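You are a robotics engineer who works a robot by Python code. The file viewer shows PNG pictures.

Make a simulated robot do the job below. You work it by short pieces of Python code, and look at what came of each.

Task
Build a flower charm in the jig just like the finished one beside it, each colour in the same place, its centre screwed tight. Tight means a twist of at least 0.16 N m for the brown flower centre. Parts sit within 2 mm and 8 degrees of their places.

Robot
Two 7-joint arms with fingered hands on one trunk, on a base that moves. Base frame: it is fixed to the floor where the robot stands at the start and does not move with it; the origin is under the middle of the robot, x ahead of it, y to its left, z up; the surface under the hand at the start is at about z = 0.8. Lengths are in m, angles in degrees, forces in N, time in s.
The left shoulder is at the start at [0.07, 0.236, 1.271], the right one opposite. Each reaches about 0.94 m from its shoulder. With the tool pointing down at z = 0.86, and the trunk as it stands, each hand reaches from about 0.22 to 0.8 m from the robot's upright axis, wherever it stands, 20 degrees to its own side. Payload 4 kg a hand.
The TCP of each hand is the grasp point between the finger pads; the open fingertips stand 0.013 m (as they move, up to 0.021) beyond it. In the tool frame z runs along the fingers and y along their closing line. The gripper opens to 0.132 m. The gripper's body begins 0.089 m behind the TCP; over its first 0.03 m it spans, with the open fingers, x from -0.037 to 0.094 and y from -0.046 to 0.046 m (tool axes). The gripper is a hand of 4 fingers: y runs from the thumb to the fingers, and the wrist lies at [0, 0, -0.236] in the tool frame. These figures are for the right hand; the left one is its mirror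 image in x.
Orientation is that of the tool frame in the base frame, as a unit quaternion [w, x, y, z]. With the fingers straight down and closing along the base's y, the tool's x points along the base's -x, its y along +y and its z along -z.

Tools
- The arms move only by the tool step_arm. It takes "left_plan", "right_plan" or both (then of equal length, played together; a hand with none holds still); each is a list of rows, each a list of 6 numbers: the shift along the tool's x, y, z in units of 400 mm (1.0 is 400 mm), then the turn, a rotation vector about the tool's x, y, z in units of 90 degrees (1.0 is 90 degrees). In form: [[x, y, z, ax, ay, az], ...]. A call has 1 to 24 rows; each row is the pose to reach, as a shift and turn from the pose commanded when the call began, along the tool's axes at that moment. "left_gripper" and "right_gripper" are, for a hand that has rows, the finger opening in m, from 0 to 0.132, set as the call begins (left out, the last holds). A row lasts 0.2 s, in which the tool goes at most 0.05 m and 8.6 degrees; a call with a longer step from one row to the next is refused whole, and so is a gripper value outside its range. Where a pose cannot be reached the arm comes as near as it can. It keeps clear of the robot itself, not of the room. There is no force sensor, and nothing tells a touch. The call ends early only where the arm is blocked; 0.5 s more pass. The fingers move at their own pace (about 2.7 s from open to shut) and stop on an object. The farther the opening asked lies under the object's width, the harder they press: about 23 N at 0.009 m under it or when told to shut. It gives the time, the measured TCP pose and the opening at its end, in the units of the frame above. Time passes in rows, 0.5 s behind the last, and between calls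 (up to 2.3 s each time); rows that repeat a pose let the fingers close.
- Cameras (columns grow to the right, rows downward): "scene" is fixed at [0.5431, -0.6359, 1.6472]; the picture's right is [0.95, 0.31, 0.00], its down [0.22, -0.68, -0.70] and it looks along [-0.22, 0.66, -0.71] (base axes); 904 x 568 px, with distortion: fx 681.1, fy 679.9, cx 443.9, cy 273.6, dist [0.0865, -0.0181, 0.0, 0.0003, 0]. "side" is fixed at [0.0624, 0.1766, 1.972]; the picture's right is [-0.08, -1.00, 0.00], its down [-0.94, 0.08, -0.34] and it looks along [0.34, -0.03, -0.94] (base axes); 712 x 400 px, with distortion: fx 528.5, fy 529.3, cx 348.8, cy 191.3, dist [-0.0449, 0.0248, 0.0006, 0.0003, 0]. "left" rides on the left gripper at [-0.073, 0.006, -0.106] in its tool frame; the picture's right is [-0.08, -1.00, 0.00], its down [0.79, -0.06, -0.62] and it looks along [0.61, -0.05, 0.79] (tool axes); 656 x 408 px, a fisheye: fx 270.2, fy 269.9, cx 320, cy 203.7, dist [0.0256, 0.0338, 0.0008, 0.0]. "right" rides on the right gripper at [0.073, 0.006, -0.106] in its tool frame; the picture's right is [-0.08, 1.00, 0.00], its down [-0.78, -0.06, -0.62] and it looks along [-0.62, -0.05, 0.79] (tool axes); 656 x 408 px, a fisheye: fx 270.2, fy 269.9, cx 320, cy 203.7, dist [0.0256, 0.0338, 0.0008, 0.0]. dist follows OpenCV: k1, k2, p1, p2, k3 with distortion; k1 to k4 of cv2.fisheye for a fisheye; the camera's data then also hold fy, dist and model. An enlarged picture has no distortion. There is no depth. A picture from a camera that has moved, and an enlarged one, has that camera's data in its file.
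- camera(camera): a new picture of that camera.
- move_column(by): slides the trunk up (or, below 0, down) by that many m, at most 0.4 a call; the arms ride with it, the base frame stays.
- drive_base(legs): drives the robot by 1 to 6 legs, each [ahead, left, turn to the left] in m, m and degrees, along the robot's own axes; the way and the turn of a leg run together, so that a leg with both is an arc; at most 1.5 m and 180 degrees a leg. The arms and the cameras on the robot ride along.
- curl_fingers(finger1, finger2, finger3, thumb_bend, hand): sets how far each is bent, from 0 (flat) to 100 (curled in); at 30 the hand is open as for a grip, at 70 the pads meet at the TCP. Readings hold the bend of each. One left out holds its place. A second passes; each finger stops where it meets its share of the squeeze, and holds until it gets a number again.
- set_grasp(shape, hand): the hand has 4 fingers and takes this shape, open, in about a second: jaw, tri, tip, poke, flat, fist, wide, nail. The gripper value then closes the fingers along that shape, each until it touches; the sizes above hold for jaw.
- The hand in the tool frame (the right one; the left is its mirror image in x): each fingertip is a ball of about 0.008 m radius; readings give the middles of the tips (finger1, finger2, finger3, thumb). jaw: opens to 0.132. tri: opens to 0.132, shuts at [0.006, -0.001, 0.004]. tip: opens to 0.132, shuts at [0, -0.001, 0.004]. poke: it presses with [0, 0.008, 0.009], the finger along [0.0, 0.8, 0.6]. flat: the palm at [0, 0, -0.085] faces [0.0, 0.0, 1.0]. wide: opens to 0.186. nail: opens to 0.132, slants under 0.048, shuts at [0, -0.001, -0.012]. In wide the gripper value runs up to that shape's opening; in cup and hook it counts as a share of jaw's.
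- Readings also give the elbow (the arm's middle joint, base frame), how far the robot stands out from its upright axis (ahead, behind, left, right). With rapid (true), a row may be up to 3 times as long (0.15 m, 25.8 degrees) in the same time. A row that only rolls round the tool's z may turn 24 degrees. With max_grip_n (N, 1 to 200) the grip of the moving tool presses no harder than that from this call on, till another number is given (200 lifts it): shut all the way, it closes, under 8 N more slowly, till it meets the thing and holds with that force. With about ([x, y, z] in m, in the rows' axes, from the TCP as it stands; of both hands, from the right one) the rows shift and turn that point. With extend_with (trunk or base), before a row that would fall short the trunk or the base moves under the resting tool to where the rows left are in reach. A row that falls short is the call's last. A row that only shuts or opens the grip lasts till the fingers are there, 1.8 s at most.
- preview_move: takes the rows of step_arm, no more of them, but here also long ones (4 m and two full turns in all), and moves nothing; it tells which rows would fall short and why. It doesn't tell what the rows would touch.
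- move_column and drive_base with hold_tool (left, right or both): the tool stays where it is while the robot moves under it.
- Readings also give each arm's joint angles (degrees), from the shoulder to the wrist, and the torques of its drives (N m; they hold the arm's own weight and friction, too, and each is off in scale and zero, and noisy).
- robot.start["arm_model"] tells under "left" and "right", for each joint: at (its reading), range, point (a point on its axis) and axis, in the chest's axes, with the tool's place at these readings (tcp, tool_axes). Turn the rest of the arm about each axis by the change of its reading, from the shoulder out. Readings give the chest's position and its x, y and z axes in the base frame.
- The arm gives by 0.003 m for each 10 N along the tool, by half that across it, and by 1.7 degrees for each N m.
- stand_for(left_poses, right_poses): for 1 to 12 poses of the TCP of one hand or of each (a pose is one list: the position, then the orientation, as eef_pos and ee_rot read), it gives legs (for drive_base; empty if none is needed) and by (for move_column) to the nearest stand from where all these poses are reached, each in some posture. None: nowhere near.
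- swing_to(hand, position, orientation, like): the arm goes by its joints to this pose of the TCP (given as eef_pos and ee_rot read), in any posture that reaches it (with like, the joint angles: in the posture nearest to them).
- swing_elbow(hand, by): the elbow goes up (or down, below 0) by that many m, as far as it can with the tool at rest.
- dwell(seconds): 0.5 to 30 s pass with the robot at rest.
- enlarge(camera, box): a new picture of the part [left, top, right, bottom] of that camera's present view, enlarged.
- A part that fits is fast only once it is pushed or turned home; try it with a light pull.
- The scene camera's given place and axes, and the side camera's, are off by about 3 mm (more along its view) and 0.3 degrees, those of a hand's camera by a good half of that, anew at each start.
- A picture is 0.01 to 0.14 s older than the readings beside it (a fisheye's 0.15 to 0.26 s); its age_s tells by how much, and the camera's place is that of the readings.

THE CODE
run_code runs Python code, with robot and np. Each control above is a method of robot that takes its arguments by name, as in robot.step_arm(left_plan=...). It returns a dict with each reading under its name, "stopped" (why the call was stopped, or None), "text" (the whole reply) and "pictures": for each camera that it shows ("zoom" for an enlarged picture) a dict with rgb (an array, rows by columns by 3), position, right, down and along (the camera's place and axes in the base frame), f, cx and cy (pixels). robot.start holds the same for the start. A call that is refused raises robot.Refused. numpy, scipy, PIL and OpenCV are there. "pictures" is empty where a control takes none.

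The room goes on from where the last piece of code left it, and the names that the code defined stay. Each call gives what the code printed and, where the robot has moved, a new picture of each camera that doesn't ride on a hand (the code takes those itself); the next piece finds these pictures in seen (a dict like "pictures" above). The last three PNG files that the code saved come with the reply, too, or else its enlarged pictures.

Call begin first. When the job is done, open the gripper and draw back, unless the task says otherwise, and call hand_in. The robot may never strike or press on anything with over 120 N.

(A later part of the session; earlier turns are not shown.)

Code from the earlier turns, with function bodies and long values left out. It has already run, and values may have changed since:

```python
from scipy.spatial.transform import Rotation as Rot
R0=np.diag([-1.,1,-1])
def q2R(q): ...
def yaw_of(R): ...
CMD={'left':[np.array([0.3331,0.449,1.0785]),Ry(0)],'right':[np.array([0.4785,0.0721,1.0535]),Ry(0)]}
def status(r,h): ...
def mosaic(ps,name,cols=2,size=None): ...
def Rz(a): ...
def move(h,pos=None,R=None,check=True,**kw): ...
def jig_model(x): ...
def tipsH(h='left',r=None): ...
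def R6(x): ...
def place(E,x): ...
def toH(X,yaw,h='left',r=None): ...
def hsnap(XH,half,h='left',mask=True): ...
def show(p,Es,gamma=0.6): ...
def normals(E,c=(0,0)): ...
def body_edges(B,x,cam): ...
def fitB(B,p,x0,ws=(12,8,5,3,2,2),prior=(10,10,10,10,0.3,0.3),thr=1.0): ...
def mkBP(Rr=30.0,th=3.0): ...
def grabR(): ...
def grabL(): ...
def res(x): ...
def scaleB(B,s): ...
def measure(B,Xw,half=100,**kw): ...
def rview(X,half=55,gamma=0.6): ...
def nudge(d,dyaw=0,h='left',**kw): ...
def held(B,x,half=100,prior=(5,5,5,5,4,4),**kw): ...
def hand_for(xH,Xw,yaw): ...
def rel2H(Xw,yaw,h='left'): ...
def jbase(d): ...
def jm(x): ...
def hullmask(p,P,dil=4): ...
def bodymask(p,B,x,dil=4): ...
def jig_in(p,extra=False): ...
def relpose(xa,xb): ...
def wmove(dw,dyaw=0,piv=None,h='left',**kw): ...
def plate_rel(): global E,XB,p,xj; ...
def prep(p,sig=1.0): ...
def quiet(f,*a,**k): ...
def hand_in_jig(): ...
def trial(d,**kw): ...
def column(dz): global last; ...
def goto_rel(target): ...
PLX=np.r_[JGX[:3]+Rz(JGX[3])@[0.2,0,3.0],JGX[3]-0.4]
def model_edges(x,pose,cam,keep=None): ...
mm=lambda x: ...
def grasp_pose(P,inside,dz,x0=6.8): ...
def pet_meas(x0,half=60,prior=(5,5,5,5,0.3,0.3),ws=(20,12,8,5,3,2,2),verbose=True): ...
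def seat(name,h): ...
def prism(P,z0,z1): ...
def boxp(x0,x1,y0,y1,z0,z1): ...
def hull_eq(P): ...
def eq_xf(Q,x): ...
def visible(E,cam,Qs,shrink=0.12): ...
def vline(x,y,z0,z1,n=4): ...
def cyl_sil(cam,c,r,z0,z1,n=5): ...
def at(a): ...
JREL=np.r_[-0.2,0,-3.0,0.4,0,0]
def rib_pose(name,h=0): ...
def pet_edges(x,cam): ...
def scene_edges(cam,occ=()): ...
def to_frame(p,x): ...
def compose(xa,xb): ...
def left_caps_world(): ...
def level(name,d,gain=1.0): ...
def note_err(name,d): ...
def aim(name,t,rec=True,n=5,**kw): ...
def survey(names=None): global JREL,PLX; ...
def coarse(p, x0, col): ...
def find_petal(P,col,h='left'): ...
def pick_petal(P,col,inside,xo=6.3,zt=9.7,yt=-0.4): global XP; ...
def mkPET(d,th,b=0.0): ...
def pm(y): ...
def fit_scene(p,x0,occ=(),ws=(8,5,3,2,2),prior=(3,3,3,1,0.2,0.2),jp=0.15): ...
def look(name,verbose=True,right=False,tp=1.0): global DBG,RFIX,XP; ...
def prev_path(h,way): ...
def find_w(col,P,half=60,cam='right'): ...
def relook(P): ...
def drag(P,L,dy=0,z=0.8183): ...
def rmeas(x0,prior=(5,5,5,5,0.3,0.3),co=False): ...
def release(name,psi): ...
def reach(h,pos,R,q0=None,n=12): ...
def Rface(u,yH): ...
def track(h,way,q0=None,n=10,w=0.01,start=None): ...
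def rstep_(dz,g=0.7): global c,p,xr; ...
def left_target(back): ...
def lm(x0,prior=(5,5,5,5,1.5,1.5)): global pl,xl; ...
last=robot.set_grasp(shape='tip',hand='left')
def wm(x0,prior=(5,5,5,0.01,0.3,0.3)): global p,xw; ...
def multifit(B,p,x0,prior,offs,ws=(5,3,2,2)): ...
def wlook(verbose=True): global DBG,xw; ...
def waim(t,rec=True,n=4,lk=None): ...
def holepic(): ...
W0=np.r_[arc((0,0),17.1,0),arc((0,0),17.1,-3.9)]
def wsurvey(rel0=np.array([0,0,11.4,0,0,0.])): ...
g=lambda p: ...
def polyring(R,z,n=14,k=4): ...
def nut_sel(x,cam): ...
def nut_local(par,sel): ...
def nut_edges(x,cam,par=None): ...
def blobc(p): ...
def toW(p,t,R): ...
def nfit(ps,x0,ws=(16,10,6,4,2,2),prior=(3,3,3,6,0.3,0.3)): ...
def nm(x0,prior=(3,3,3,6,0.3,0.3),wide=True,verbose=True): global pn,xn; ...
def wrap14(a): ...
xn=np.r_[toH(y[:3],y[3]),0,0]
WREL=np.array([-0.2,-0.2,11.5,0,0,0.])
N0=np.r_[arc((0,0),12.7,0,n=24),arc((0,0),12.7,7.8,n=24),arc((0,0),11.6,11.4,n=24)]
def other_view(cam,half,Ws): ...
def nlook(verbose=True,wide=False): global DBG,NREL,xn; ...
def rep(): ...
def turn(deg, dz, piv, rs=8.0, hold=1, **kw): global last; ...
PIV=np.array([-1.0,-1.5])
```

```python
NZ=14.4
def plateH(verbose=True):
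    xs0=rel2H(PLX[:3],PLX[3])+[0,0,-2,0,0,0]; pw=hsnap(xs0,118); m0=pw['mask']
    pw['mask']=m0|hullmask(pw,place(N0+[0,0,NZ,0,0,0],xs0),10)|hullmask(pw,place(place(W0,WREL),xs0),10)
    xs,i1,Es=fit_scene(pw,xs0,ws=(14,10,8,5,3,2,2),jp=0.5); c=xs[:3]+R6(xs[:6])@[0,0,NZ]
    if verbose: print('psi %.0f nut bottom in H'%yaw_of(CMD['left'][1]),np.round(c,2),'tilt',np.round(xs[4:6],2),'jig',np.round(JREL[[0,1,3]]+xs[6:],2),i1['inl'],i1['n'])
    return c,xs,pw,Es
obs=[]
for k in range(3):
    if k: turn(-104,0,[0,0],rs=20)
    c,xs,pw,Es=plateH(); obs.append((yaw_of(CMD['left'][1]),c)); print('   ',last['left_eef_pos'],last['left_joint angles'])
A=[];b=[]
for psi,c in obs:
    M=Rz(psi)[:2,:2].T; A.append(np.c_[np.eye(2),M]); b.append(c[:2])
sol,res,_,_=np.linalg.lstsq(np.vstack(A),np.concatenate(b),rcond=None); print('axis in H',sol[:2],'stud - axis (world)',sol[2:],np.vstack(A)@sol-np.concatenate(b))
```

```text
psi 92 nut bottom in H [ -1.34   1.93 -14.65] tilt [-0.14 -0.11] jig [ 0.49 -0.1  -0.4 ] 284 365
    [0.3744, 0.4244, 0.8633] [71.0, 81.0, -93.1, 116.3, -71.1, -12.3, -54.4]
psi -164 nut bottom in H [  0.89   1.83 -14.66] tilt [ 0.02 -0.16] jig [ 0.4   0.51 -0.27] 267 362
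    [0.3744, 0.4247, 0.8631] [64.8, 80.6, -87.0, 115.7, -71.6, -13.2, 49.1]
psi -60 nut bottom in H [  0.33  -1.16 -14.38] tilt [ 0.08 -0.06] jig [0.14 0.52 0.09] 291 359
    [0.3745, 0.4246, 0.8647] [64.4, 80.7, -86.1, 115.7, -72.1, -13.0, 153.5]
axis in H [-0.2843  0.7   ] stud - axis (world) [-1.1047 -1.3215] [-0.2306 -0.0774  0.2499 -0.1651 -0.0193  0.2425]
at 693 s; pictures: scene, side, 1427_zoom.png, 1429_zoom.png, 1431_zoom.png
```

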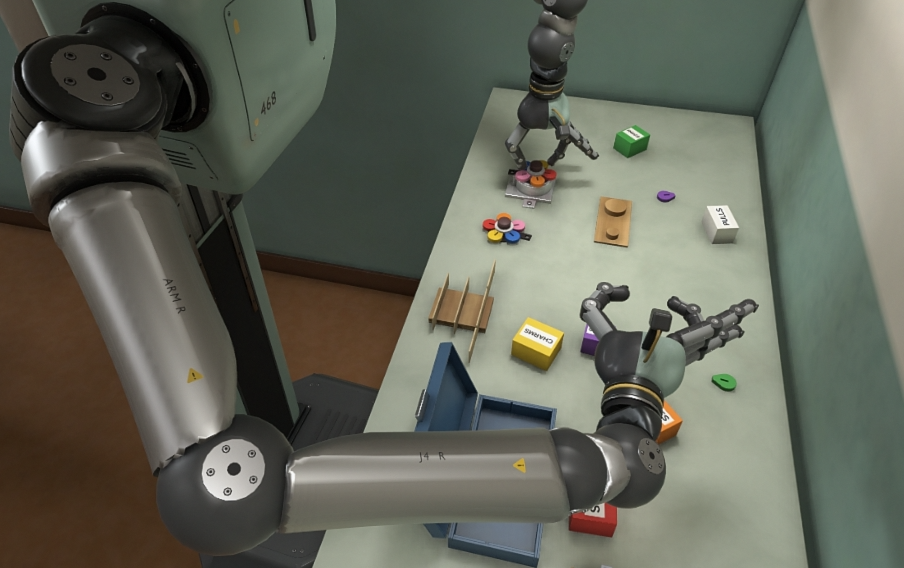

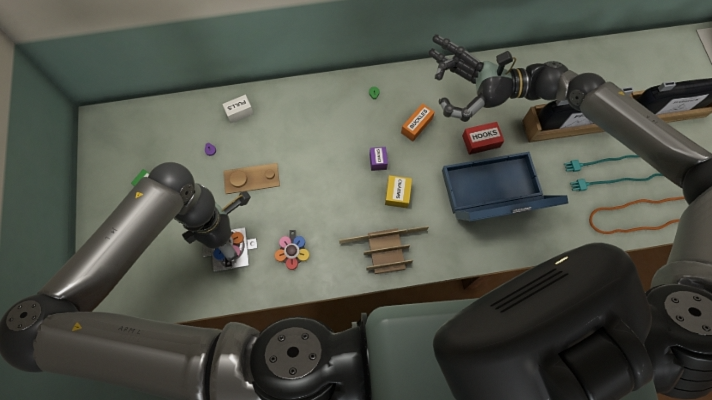

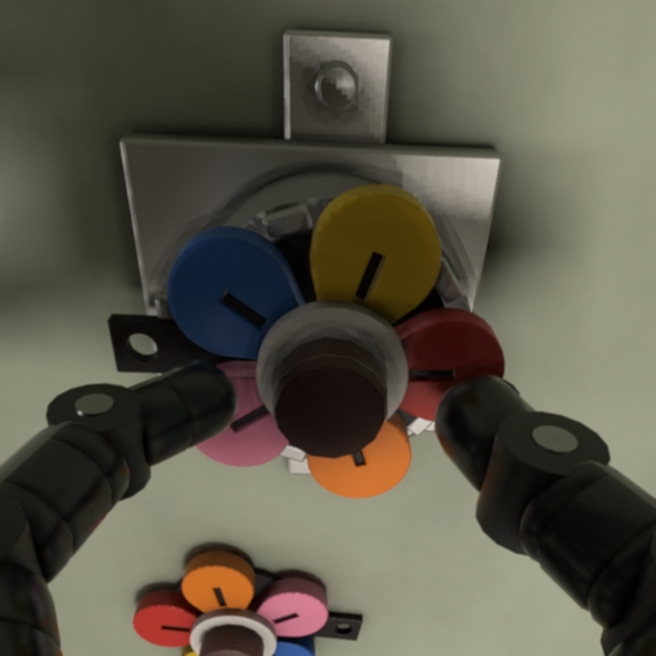

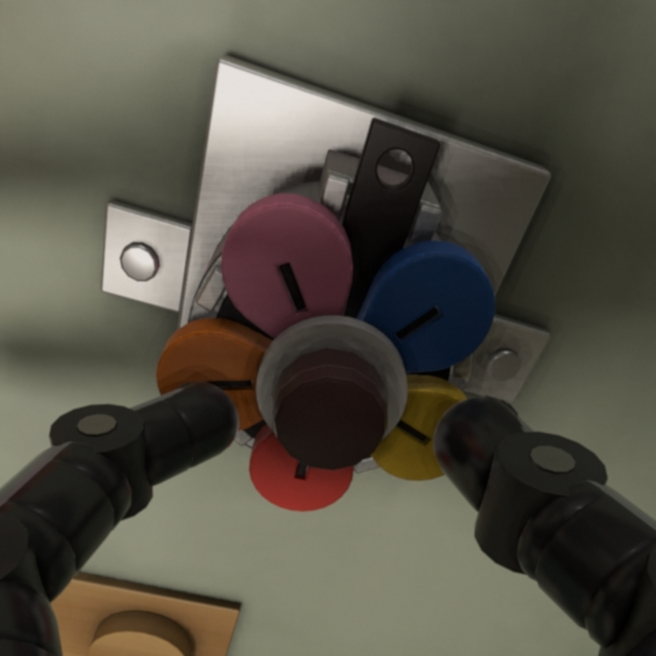

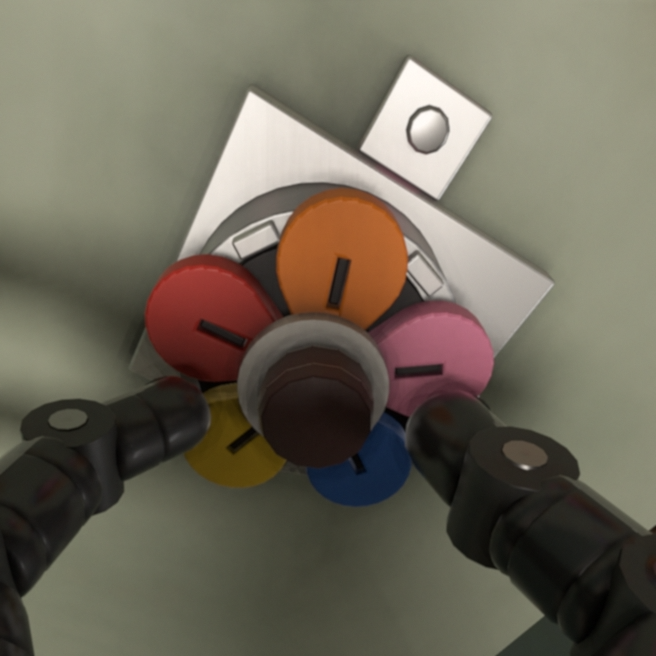

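```python
AX=np.array([-0.3,0.5])
def centre(zt,tol=0.45,n=4):
    # zt: wanted plate depth under the TCP as the hand camera reads it
    for k in range(n):
        c,xs,pw,Es=plateH(); e=np.r_[c[:2]-AX,xs[2]+zt]
        if np.hypot(*e[:2])<tol and abs(e[2])<0.5: break
        nudge(e*(1.0 if k==0 else 0.7),hold=2)
    rep(); return c,xs
c,xs=centre(26.3)
move('left',grip=0.0,max_grip_n=8,hold=8,verbose=False); c,xs,pw,Es=plateH(); rep(); print(tipsH()[[1,3]])
wmove([0,0,-0.3],hold=0)
PIV=(c[:2]-AX)*0.7
turn(104,-0.4,PIV,hold=0); rep(); turn(104,-0.4,PIV); c,xs,pw,Es=plateH(); rep()
xn=np.r_[c,xn[3],0,0]; d=nlook(wide=True)
mosaic(DBG['ims'],'a.png',size=656)
```

```text
psi -60 nut bottom in H [  0.33  -1.16 -14.38] tilt [ 0.08 -0.06] jig [0.14 0.52 0.1 ] 289 359
psi -60 nut bottom in H [ -0.85   0.75 -12.48] tilt [ 0.05 -0.03] jig [0.13 0.54 0.2 ] 278 346
psi -60 nut bottom in H [ -0.68   0.63 -12.47] tilt [ 0.06 -0.03] jig [0.14 0.53 0.22] 283 347
psi -60 nut bottom in H [  0.62   0.14 -11.52] tilt [ 0.06 -0.03] jig [0.12 0.52 0.21] 291 356
   cmd [371.9 423.4 861.7] [0.3731, 0.4229, 0.8608] 0.0415 [9.85, 5.28, 10.08, -0.5, -0.09, -0.08, -0.02] t 695.7
psi -60 nut bottom in H [  0.06   0.57 -11.3 ] tilt [ 0.06 -0.13] jig [0.22 0.48 0.07] 242 322
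   cmd [371.9 423.4 861.7] [0.3729, 0.4228, 0.8608] 0.0221 [10.04, 5.66, 10.31, -0.75, 0.13, -0.2, 0.0] t 698.9
[[ -0.6  18.   -4.1]
 [ -0.3 -19.8  -3.4]]
   cmd [372.3 423.3 861. ] [0.3731, 0.4226, 0.8609] 0.022 [9.78, 5.85, 9.82, -0.58, -0.22, -0.12, 0.03] t 702.6
psi 92 nut bottom in H [ -0.19   0.77 -10.37] tilt [ 0.01 -0.01] jig [ 0.48  0.08 -0.11] 242 331
   cmd [372.1 423.  860.6] [0.3727, 0.4228, 0.86] 0.022 [9.89, 5.92, 9.8, -0.52, -0.37, -0.15, -0.04] t 705.6
left [ 0.14 -0.89 12.68  0.06 -0.25] joint [ 0.08 -0.34 13.97  0.41  0.74] yaw 16.5 | inl 258 219 178 123 149 xn [ -1.1   0.7 -12.1 105.5  -0.2   0. ] jig [ 0.5  0.1 -0.1]
at 706 s; pictures: scene, side, a.png
```

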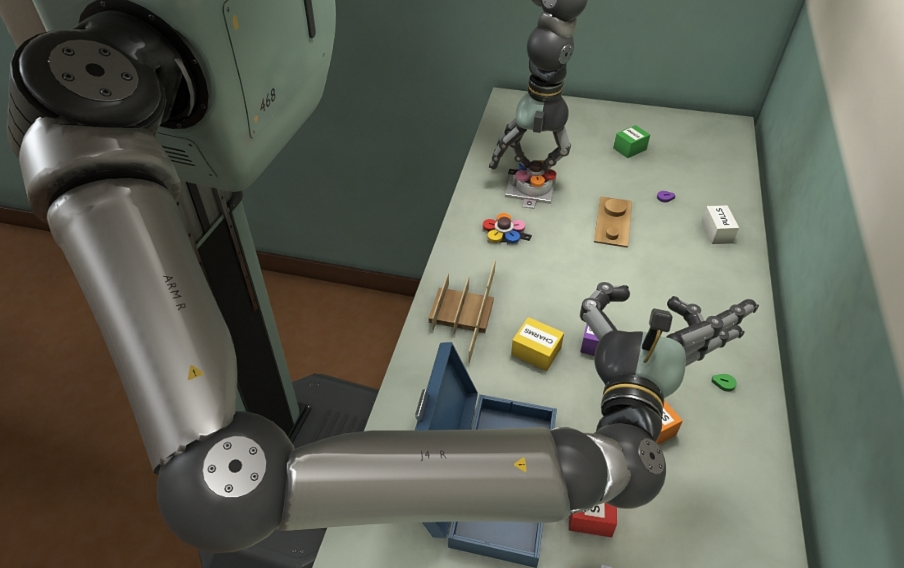

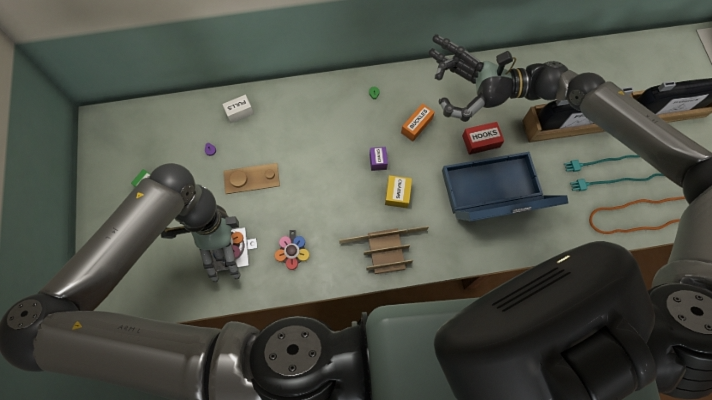

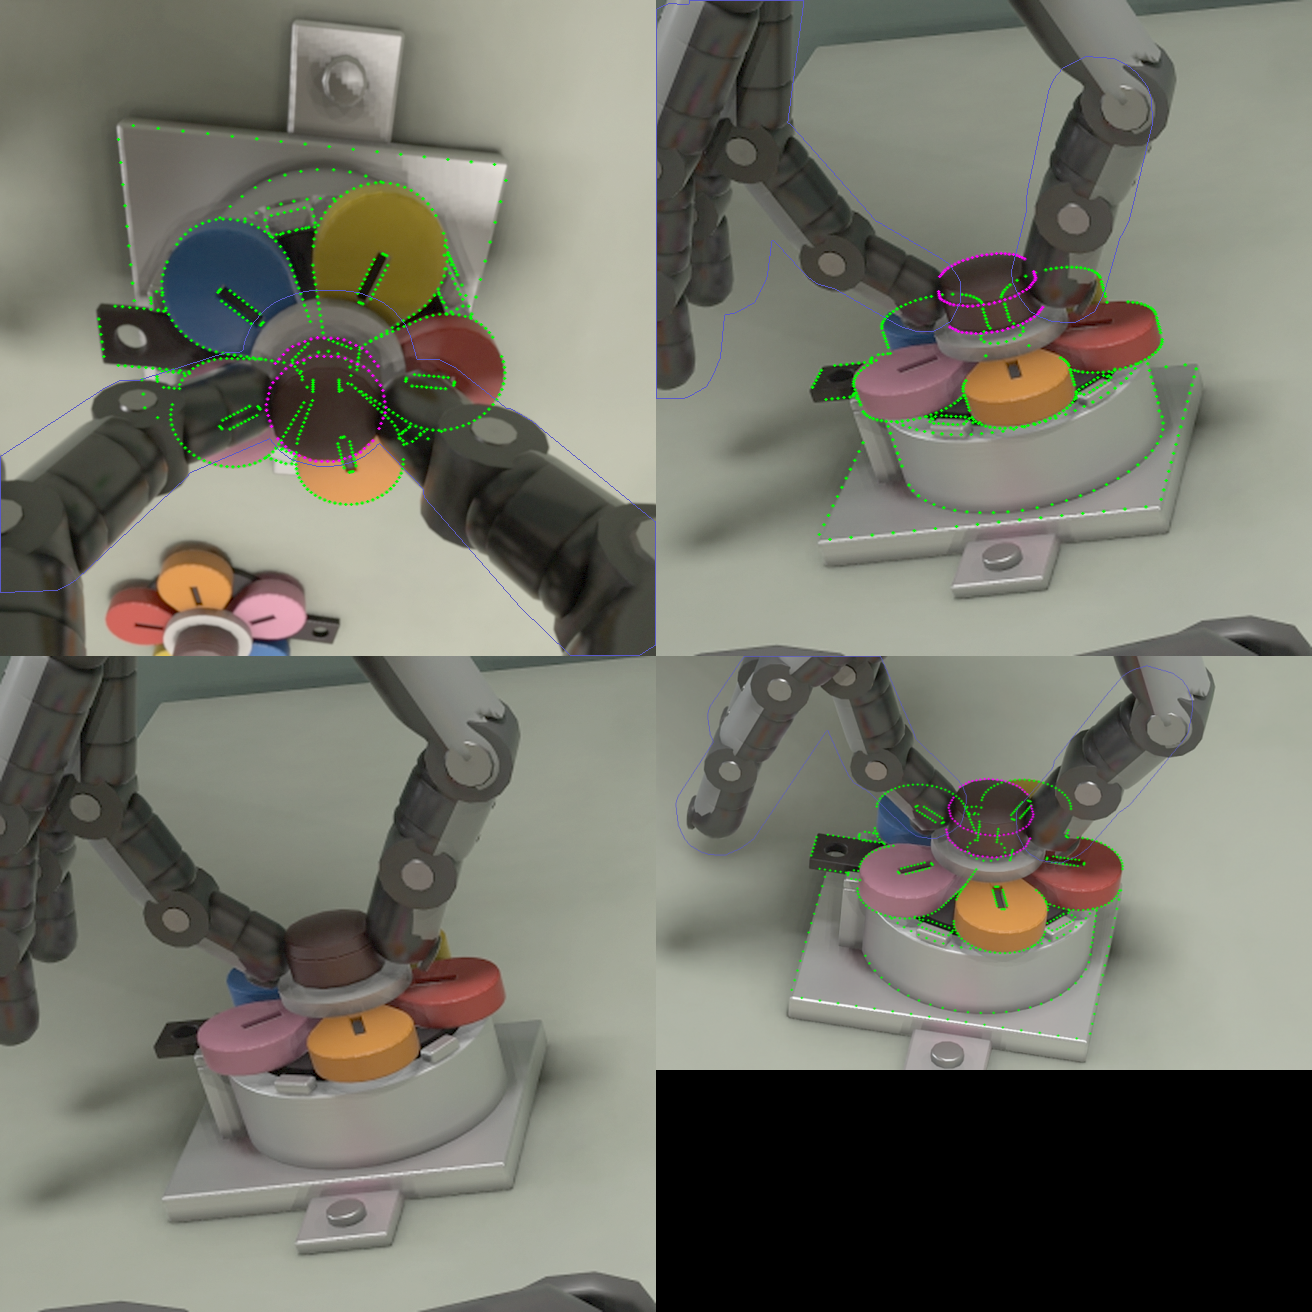

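```python
print(tipsH())
turn(104,-0.3,PIV); rep()
def rewind(meas=True):
    global xn,d,NZ
    move('left',grip=0.039,hold=5,verbose=False)
    wmove([0,0,2.0],hold=0)
    psi=yaw_of(CMD['left'][1]); assert -40<psi<40
    turn(-(96-psi),0,[0,0],rs=20)
    c,xs,pw,Es=plateH(False); xn=np.r_[c-[0.5,0,0.8],xn[3],0,0]; d=nlook(wide=True); ims=DBG['ims']; NZ=d[2]
    turn(-102,0,[0,0],rs=20,hold=0); turn(-102,0,[0,0],rs=20); status(last,'left'); print(last['chest position'])
    return ims
ims=rewind(); mosaic(ims,'a.png',size=656)
```

```text
[[ 22.8  78.9  -2.3]
 [ -0.6  18.   -4.1]
 [-22.8  77.6  -3.3]
 [ -0.2 -19.4  -3.2]]
   cmd [371.8 423.2 860.3] [0.3723, 0.4232, 0.8595] 0.022 [10.25, 5.69, 10.22, -1.08, 0.04, -0.52, 0.04] t 708.6
left [ 0.   -0.94 12.36  1.48  0.07] joint [-0.01 -0.41 13.62  1.09  0.62] yaw 13.0 | inl 287 256 203 172 236 xn [ -0.7   1.3 -13.7 101.5  -0.6  -1.5] jig [ 0.3  0.2 -0.6]
left t 716.5 pos [0.3732, 0.424, 0.8615] yaw -59.8 err mm [ 1.4  0.8 -0.8] deg [-0.3  0.   0.2] gap 0.039 stop None q [55.6, 80.0, -78.1, 114.7, -71.9, -14.2, 151.9]
[0.0045, 0.0, 1.3121]
at 717 s; pictures: scene, side, a.png
```

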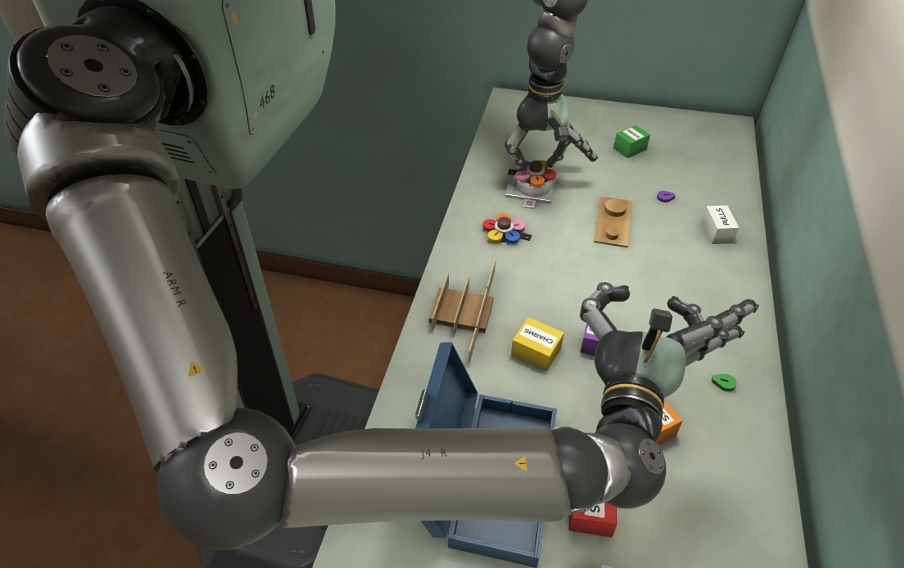

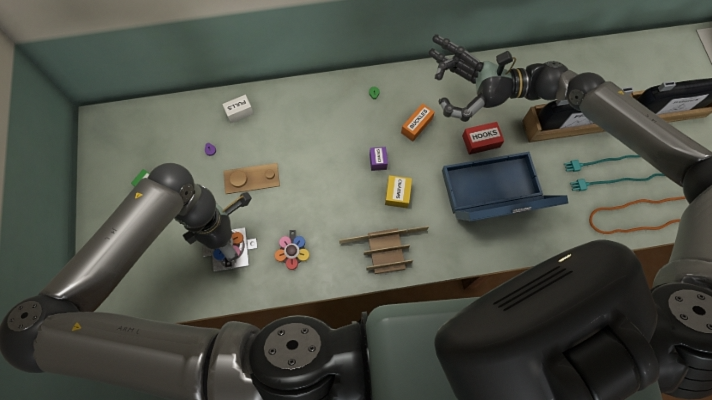

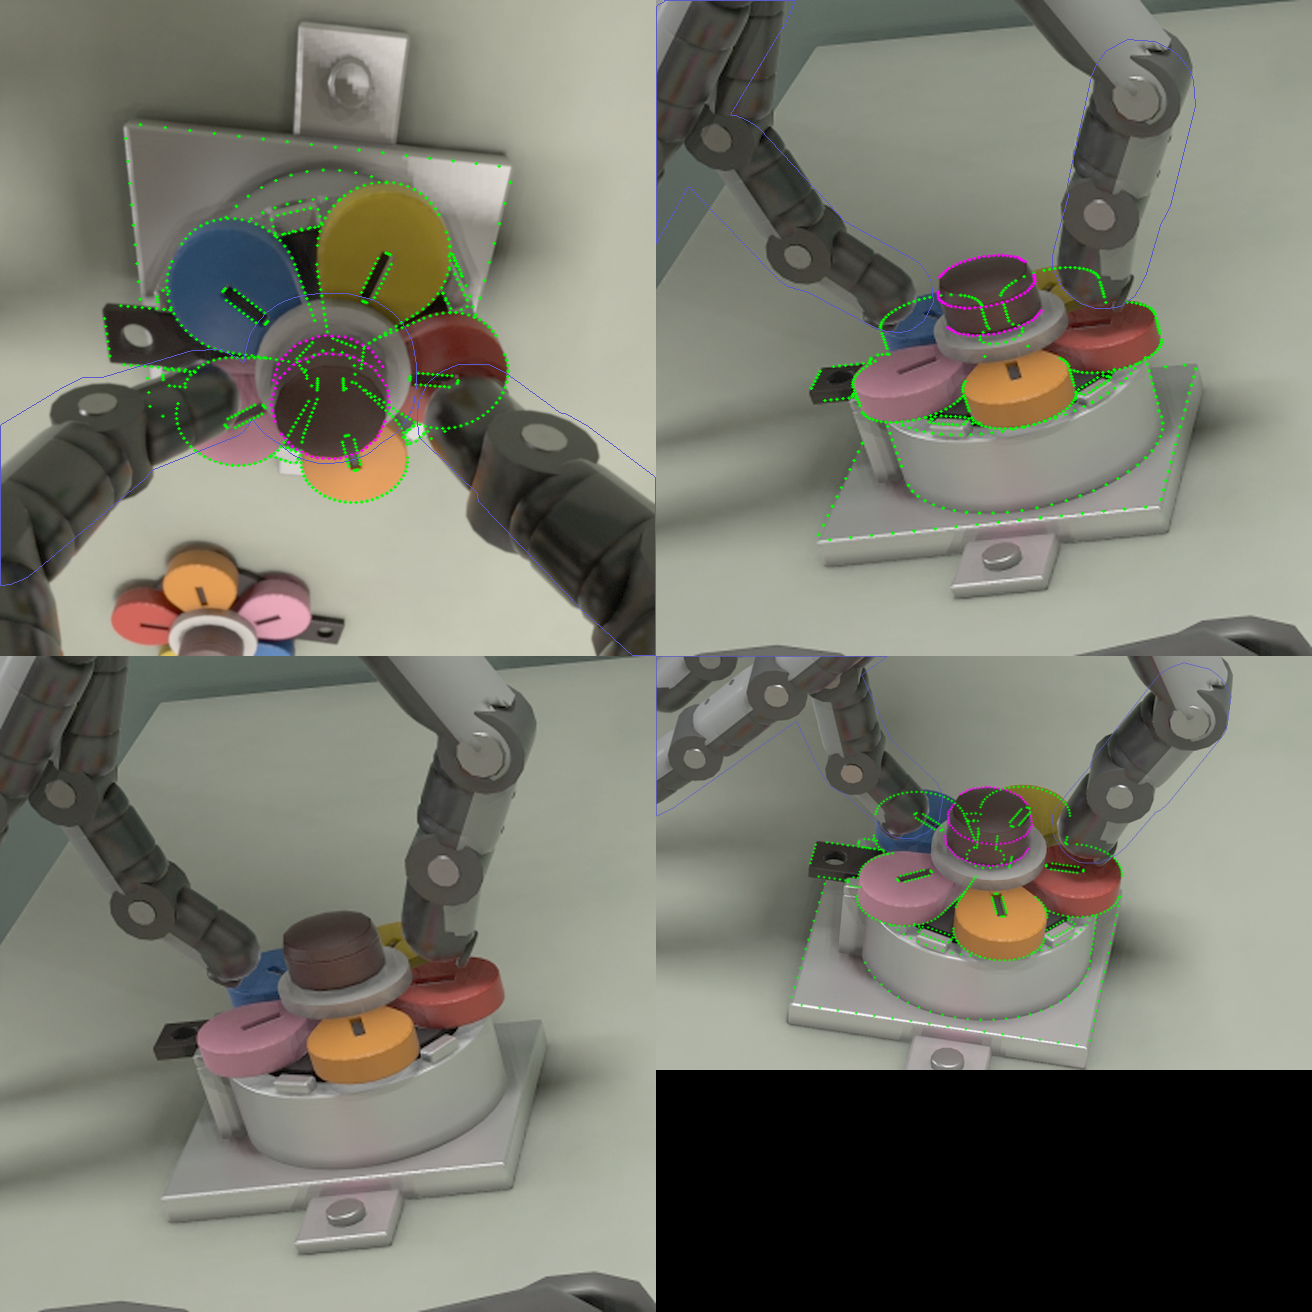

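```python
def stroke(zt,gn=8,segs=(104,104,104),dzs=None):
    global PIV
    c,xs=centre(zt,tol=0.6,n=3)
    move('left',grip=0.0,max_grip_n=gn,hold=8,verbose=False); c,xs,pw,Es=plateH(); rep()
    PIV=(c[:2]-AX)*0.7; wmove([0,0,-0.2],hold=0)
    for s in segs:
        turn(s,-s/360*1.15,PIV); c,xs,pw,Es=plateH(); rep()
stroke(26.5)
ims=rewind(); mosaic(ims,'a.png',size=656)
```

```text
psi -60 nut bottom in H [ -0.12   0.21 -12.64] tilt [0.1  0.02] jig [-0.03  0.8   0.05] 270 350
   cmd [371.8 423.2 862.3] [0.3732, 0.424, 0.8615] 0.039 [9.66, 7.31, 10.31, -0.65, -0.13, -0.02, 0.02] t 716.5
psi -60 nut bottom in H [  0.11   0.59 -13.06] tilt [ 0.09 -0.01] jig [ 0.04  0.76 -0.22] 260 335
   cmd [371.8 423.2 862.3] [0.3728, 0.424, 0.8619] 0.0196 [9.87, 6.85, 10.38, -0.94, 0.15, -0.34, 0.01] t 719.5
psi -164 nut bottom in H [  0.42   0.83 -12.51] tilt [-0.07 -0.12] jig [0.63 0.24 0.31] 207 325
   cmd [372.2 423.1 861.8] [0.3736, 0.4236, 0.8614] 0.0196 [8.63, 6.66, 9.26, -1.01, -0.09, -0.18, -0.04] t 722.8
psi 92 nut bottom in H [  0.23   0.94 -12.3 ] tilt [-0.15 -0.1 ] jig [ 0.56 -0.02  0.3 ] 250 340
   cmd [372.1 422.7 861.4] [0.3736, 0.4218, 0.8613] 0.0202 [8.61, 6.65, 9.19, -0.95, -0.29, -0.1, -0.06] t 725.7
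psi -12 nut bottom in H [ -0.17   0.51 -12.69] tilt [ 0.04 -0.1 ] jig [0.28 0.38 0.39] 269 346
   cmd [371.7 423.  861.1] [0.3727, 0.4234, 0.8605] 0.0203 [9.18, 5.91, 9.62, -0.95, -0.17, -0.14, -0.03] t 728.6
left [ 0.16 -1.   11.34  0.47 -0.71] joint [ 0.14 -0.36 12.81  0.29  0.18] yaw 12.7 | inl 288 246 213 175 236 xn [ -1.3   0.3 -15.6 100.3  -1.1  -0.3] jig [ 0.6 -0.1  0.1]
left t 736.3 pos [0.3715, 0.4228, 0.8631] yaw -59.5 err mm [-0.2 -0.2 -0. ] deg [-0.2  0.1  0.5] gap 0.0392 stop None q [52.1, 79.8, -74.3, 114.7, -72.4, -14.6, 152.2]
[0.0038, 0.0015, 1.3135]
at 736 s; pictures: scene, side, a.png
```

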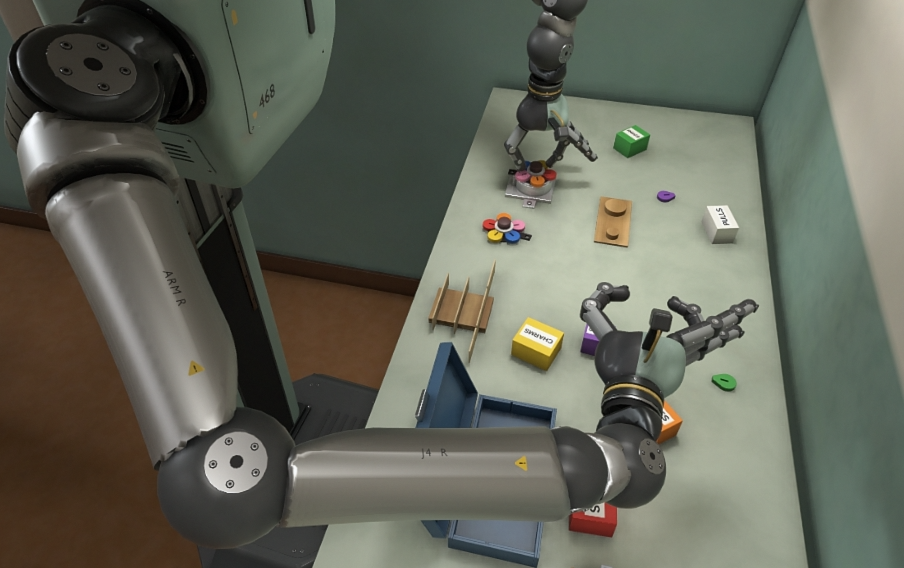

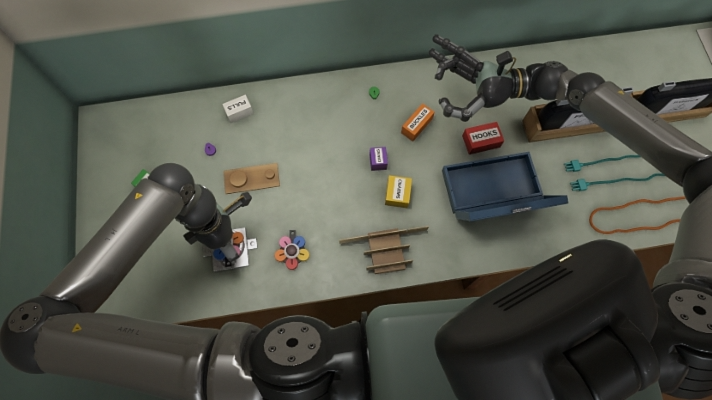

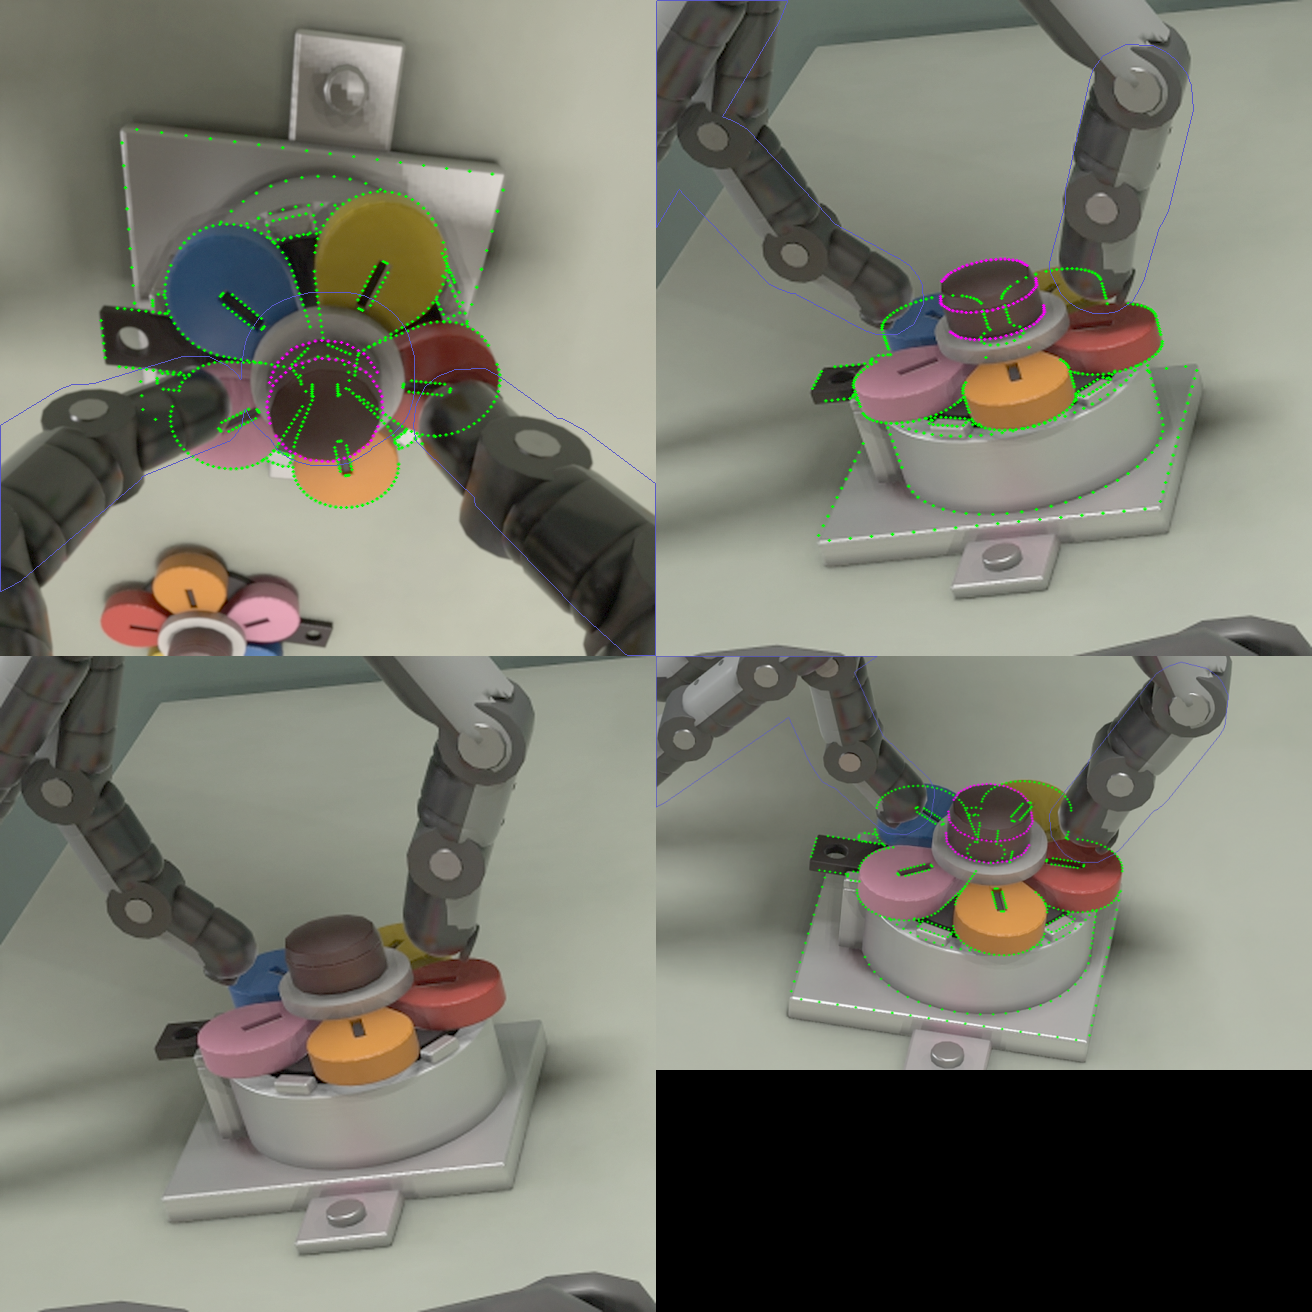

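```python
def nutyaw(c):
    global xn,pn
    x0=np.r_[c-[0.4,0,0.8],xn[3],0,0]; pn=hsnap(x0+[0,0,6,0,0,0],55); best=None
    for dyaw in (0,-9,9):
        for dx in (-0.8,0,0.8):
            x,info=nfit(pn,x0+[dx,0,0,dyaw,0,0],prior=(1.5,1.5,1.5,6,0.3,0.3),ws=(10,6,4,2,2)); s=info['inl']-10*info['med']
            if best is None or s>best[0]: best=(s,x,info)
    x=best[1]; x[3]=xn[3]+wrap14(x[3]-xn[3]); xn=x; return x,best[2]
def watch():
    c,xs,pw,Es=plateH(False); x,info=nutyaw(c)
    er=Rot.from_matrix(q2R(last['left_ee_rot'])@CMD['left'][1].T).as_rotvec(degrees=True)
    o=dict(psi=yaw_of(CMD['left'][1]),c=c,x=x.copy(),xs=xs,tq=last['left_joint torques'][6],pw=pw,Es=Es)
    print('psi %.0f'%o['psi'],'nut H',np.round(x[:4],1),'%d/%d'%(info['inl'],info['n']),'nut-plate yaw %.1f'%((x[3]-xs[3])%(360/14)),'plate z %.1f'%xs[2],'tilt',np.round(xs[4:6],1),'jig',np.round(JREL[[0,1,3]]+xs[6:],1),'gap',last['left_finger_gap'],'tq',last['left_joint torques'],'yawerr %.2f'%er[2],'z',last['left_eef_pos'][2])
    return o
c,xs=centre(26.0,tol=0.6,n=3)
move('left',grip=0.0,max_grip_n=8,hold=8,verbose=False); o=watch(); y0=o['x'][3]
PIV=(o['c'][:2]-AX)*0.7; wmove([0,0,-0.2],hold=0)
for k in range(6):
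    turn(52,-52/360*1.15,PIV); o=watch()
    if abs(o['x'][3]-y0)>6 or abs(o['tq'])>0.12: break
    y0=o['x'][3]
mosaic([show(o['pw'],[o['Es']]),show(pn,[nut_edges(xn,pn['position'])])],'a.png',size=656)
```

```text
psi -60 nut bottom in H [ -0.24   1.23 -13.78] tilt [0.04 0.01] jig [0.28 0.45 0.56] 293 364
psi -60 nut bottom in H [ -0.45   1.17 -13.98] tilt [ 0.05 -0.  ] jig [0.27 0.46 0.51] 292 360
psi -60 nut bottom in H [  0.02  -0.43 -13.11] tilt [ 0.07 -0.  ] jig [0.24 0.47 0.49] 281 351
   cmd [372.3 423.1 862. ] [0.3738, 0.4223, 0.8614] 0.0392 [9.39, 7.44, 9.92, -0.28, -0.03, -0.04, -0.02] t 738.5
psi -60 nut H [ -1.4   0.6 -15.  101.2] 52/55 nut-plate yaw 12.2 plate z -26.3 tilt [ 0.1 -0. ] jig [0.2 0.5 0.4] gap 0.0197 tq [9.41, 7.5, 9.8, -0.53, -0.13, -0.12, 0.01] yawerr 0.16 z 0.8619
psi -112 nut H [ -1.3   0.7 -15.  103.9] 53/54 nut-plate yaw 16.1 plate z -26.1 tilt [0. 0.] jig [ 0.3  0.9 -0.1] gap 0.0194 tq [8.72, 7.08, 9.58, -0.66, -0.03, -0.08, -0.04] yawerr -0.02 z 0.8613
psi -164 nut H [ -1.3   0.8 -15.5 104.6] 49/57 nut-plate yaw 14.0 plate z -26.3 tilt [-0.1 -0.1] jig [0.4 0.5 0.3] gap 0.0194 tq [8.82, 6.88, 9.33, -0.87, 0.02, -0.05, -0.06] yawerr 0.10 z 0.8612
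psi 144 nut H [ -1.5   0.8 -15.4 104.4] 54/56 nut-plate yaw 15.7 plate z -26.3 tilt [-0.1 -0.1] jig [ 0.4 -0.1  0.8] gap 0.0195 tq [9.41, 6.66, 9.53, -0.9, -0.38, -0.06, -0.04] yawerr 0.25 z 0.8616
psi 92 nut H [ -0.7   0.7 -14.3 103.9] 48/54 nut-plate yaw 14.4 plate z -26.1 tilt [-0.1 -0.1] jig [0.4 0.3 0.1] gap 0.0191 tq [8.42, 6.39, 8.91, -0.63, -0.01, -0.23, -0.05] yawerr -0.06 z 0.8612
psi 40 nut H [ -0.8   0.7 -14.4 104.8] 55/55 nut-plate yaw 14.9 plate z -26.1 tilt [ 0. -0.] jig [ 0.2 -0.   0.2] gap 0.019 tq [8.63, 6.32, 9.05, -1.03, -0.29, -0.15, -0.05] yawerr -0.01 z 0.8609
psi -12 nut H [ -0.6   0.6 -14.  105.5] 51/55 nut-plate yaw 12.6 plate z -25.9 tilt [ 0.  -0.1] jig [0.1 0.6 0.1] gap 0.0191 tq [9.03, 5.25, 8.98, -0.95, -0.18, -0.12, -0.08] yawerr -0.06 z 0.8608
at 753 s; pictures: scene, side, a.png
```

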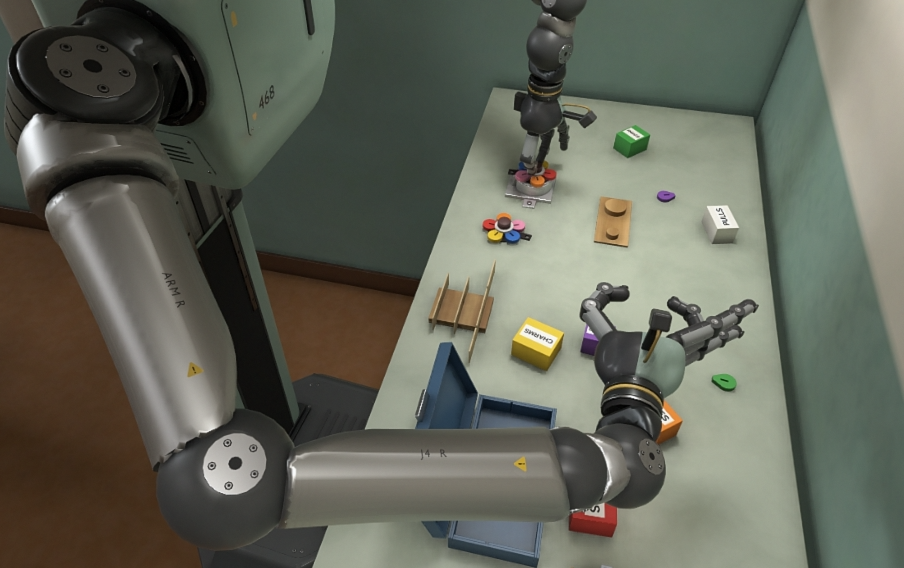

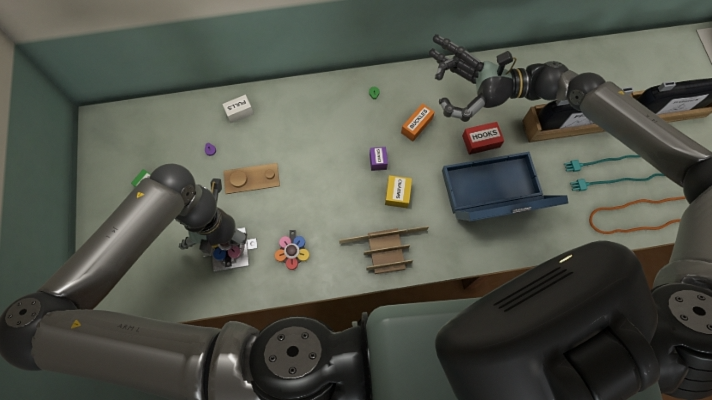

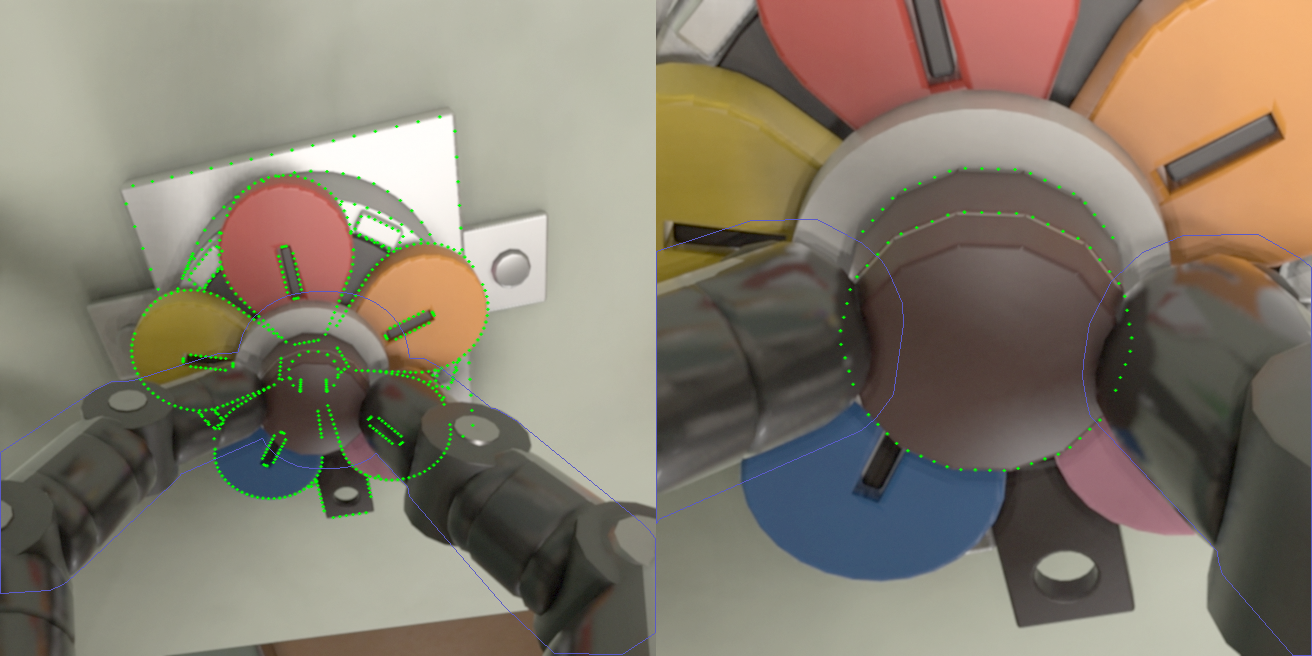

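```python
rep(); ims=rewind(); mosaic(ims,'a.png',size=656)
```

```text
cmd [372.4 423.1 860.8] [0.3737, 0.4239, 0.8608] 0.0191 [9.03, 5.25, 8.98, -0.95, -0.18, -0.12, -0.08] t 753.0
left [ 0.1  -0.92 10.5   1.18 -0.24] joint [-0.06 -0.03 11.76  0.3  -0.08] yaw 12.3 | inl 295 257 211 183 244 xn [ -1.4   1.3 -15.8  99.9  -0.8  -1.1] jig [ 0.5  0.2 -0.3]
left t 761.1 pos [0.3733, 0.4243, 0.8626] yaw -59.7 err mm [ 0.9  1.2 -0.2] deg [ 0.1 -0.1  0.3] gap 0.04 stop None q [52.5, 79.8, -74.9, 114.3, -72.1, -14.7, 151.6]
[0.0051, 0.0015, 1.3163]
at 761 s; pictures: scene, side, a.png
```

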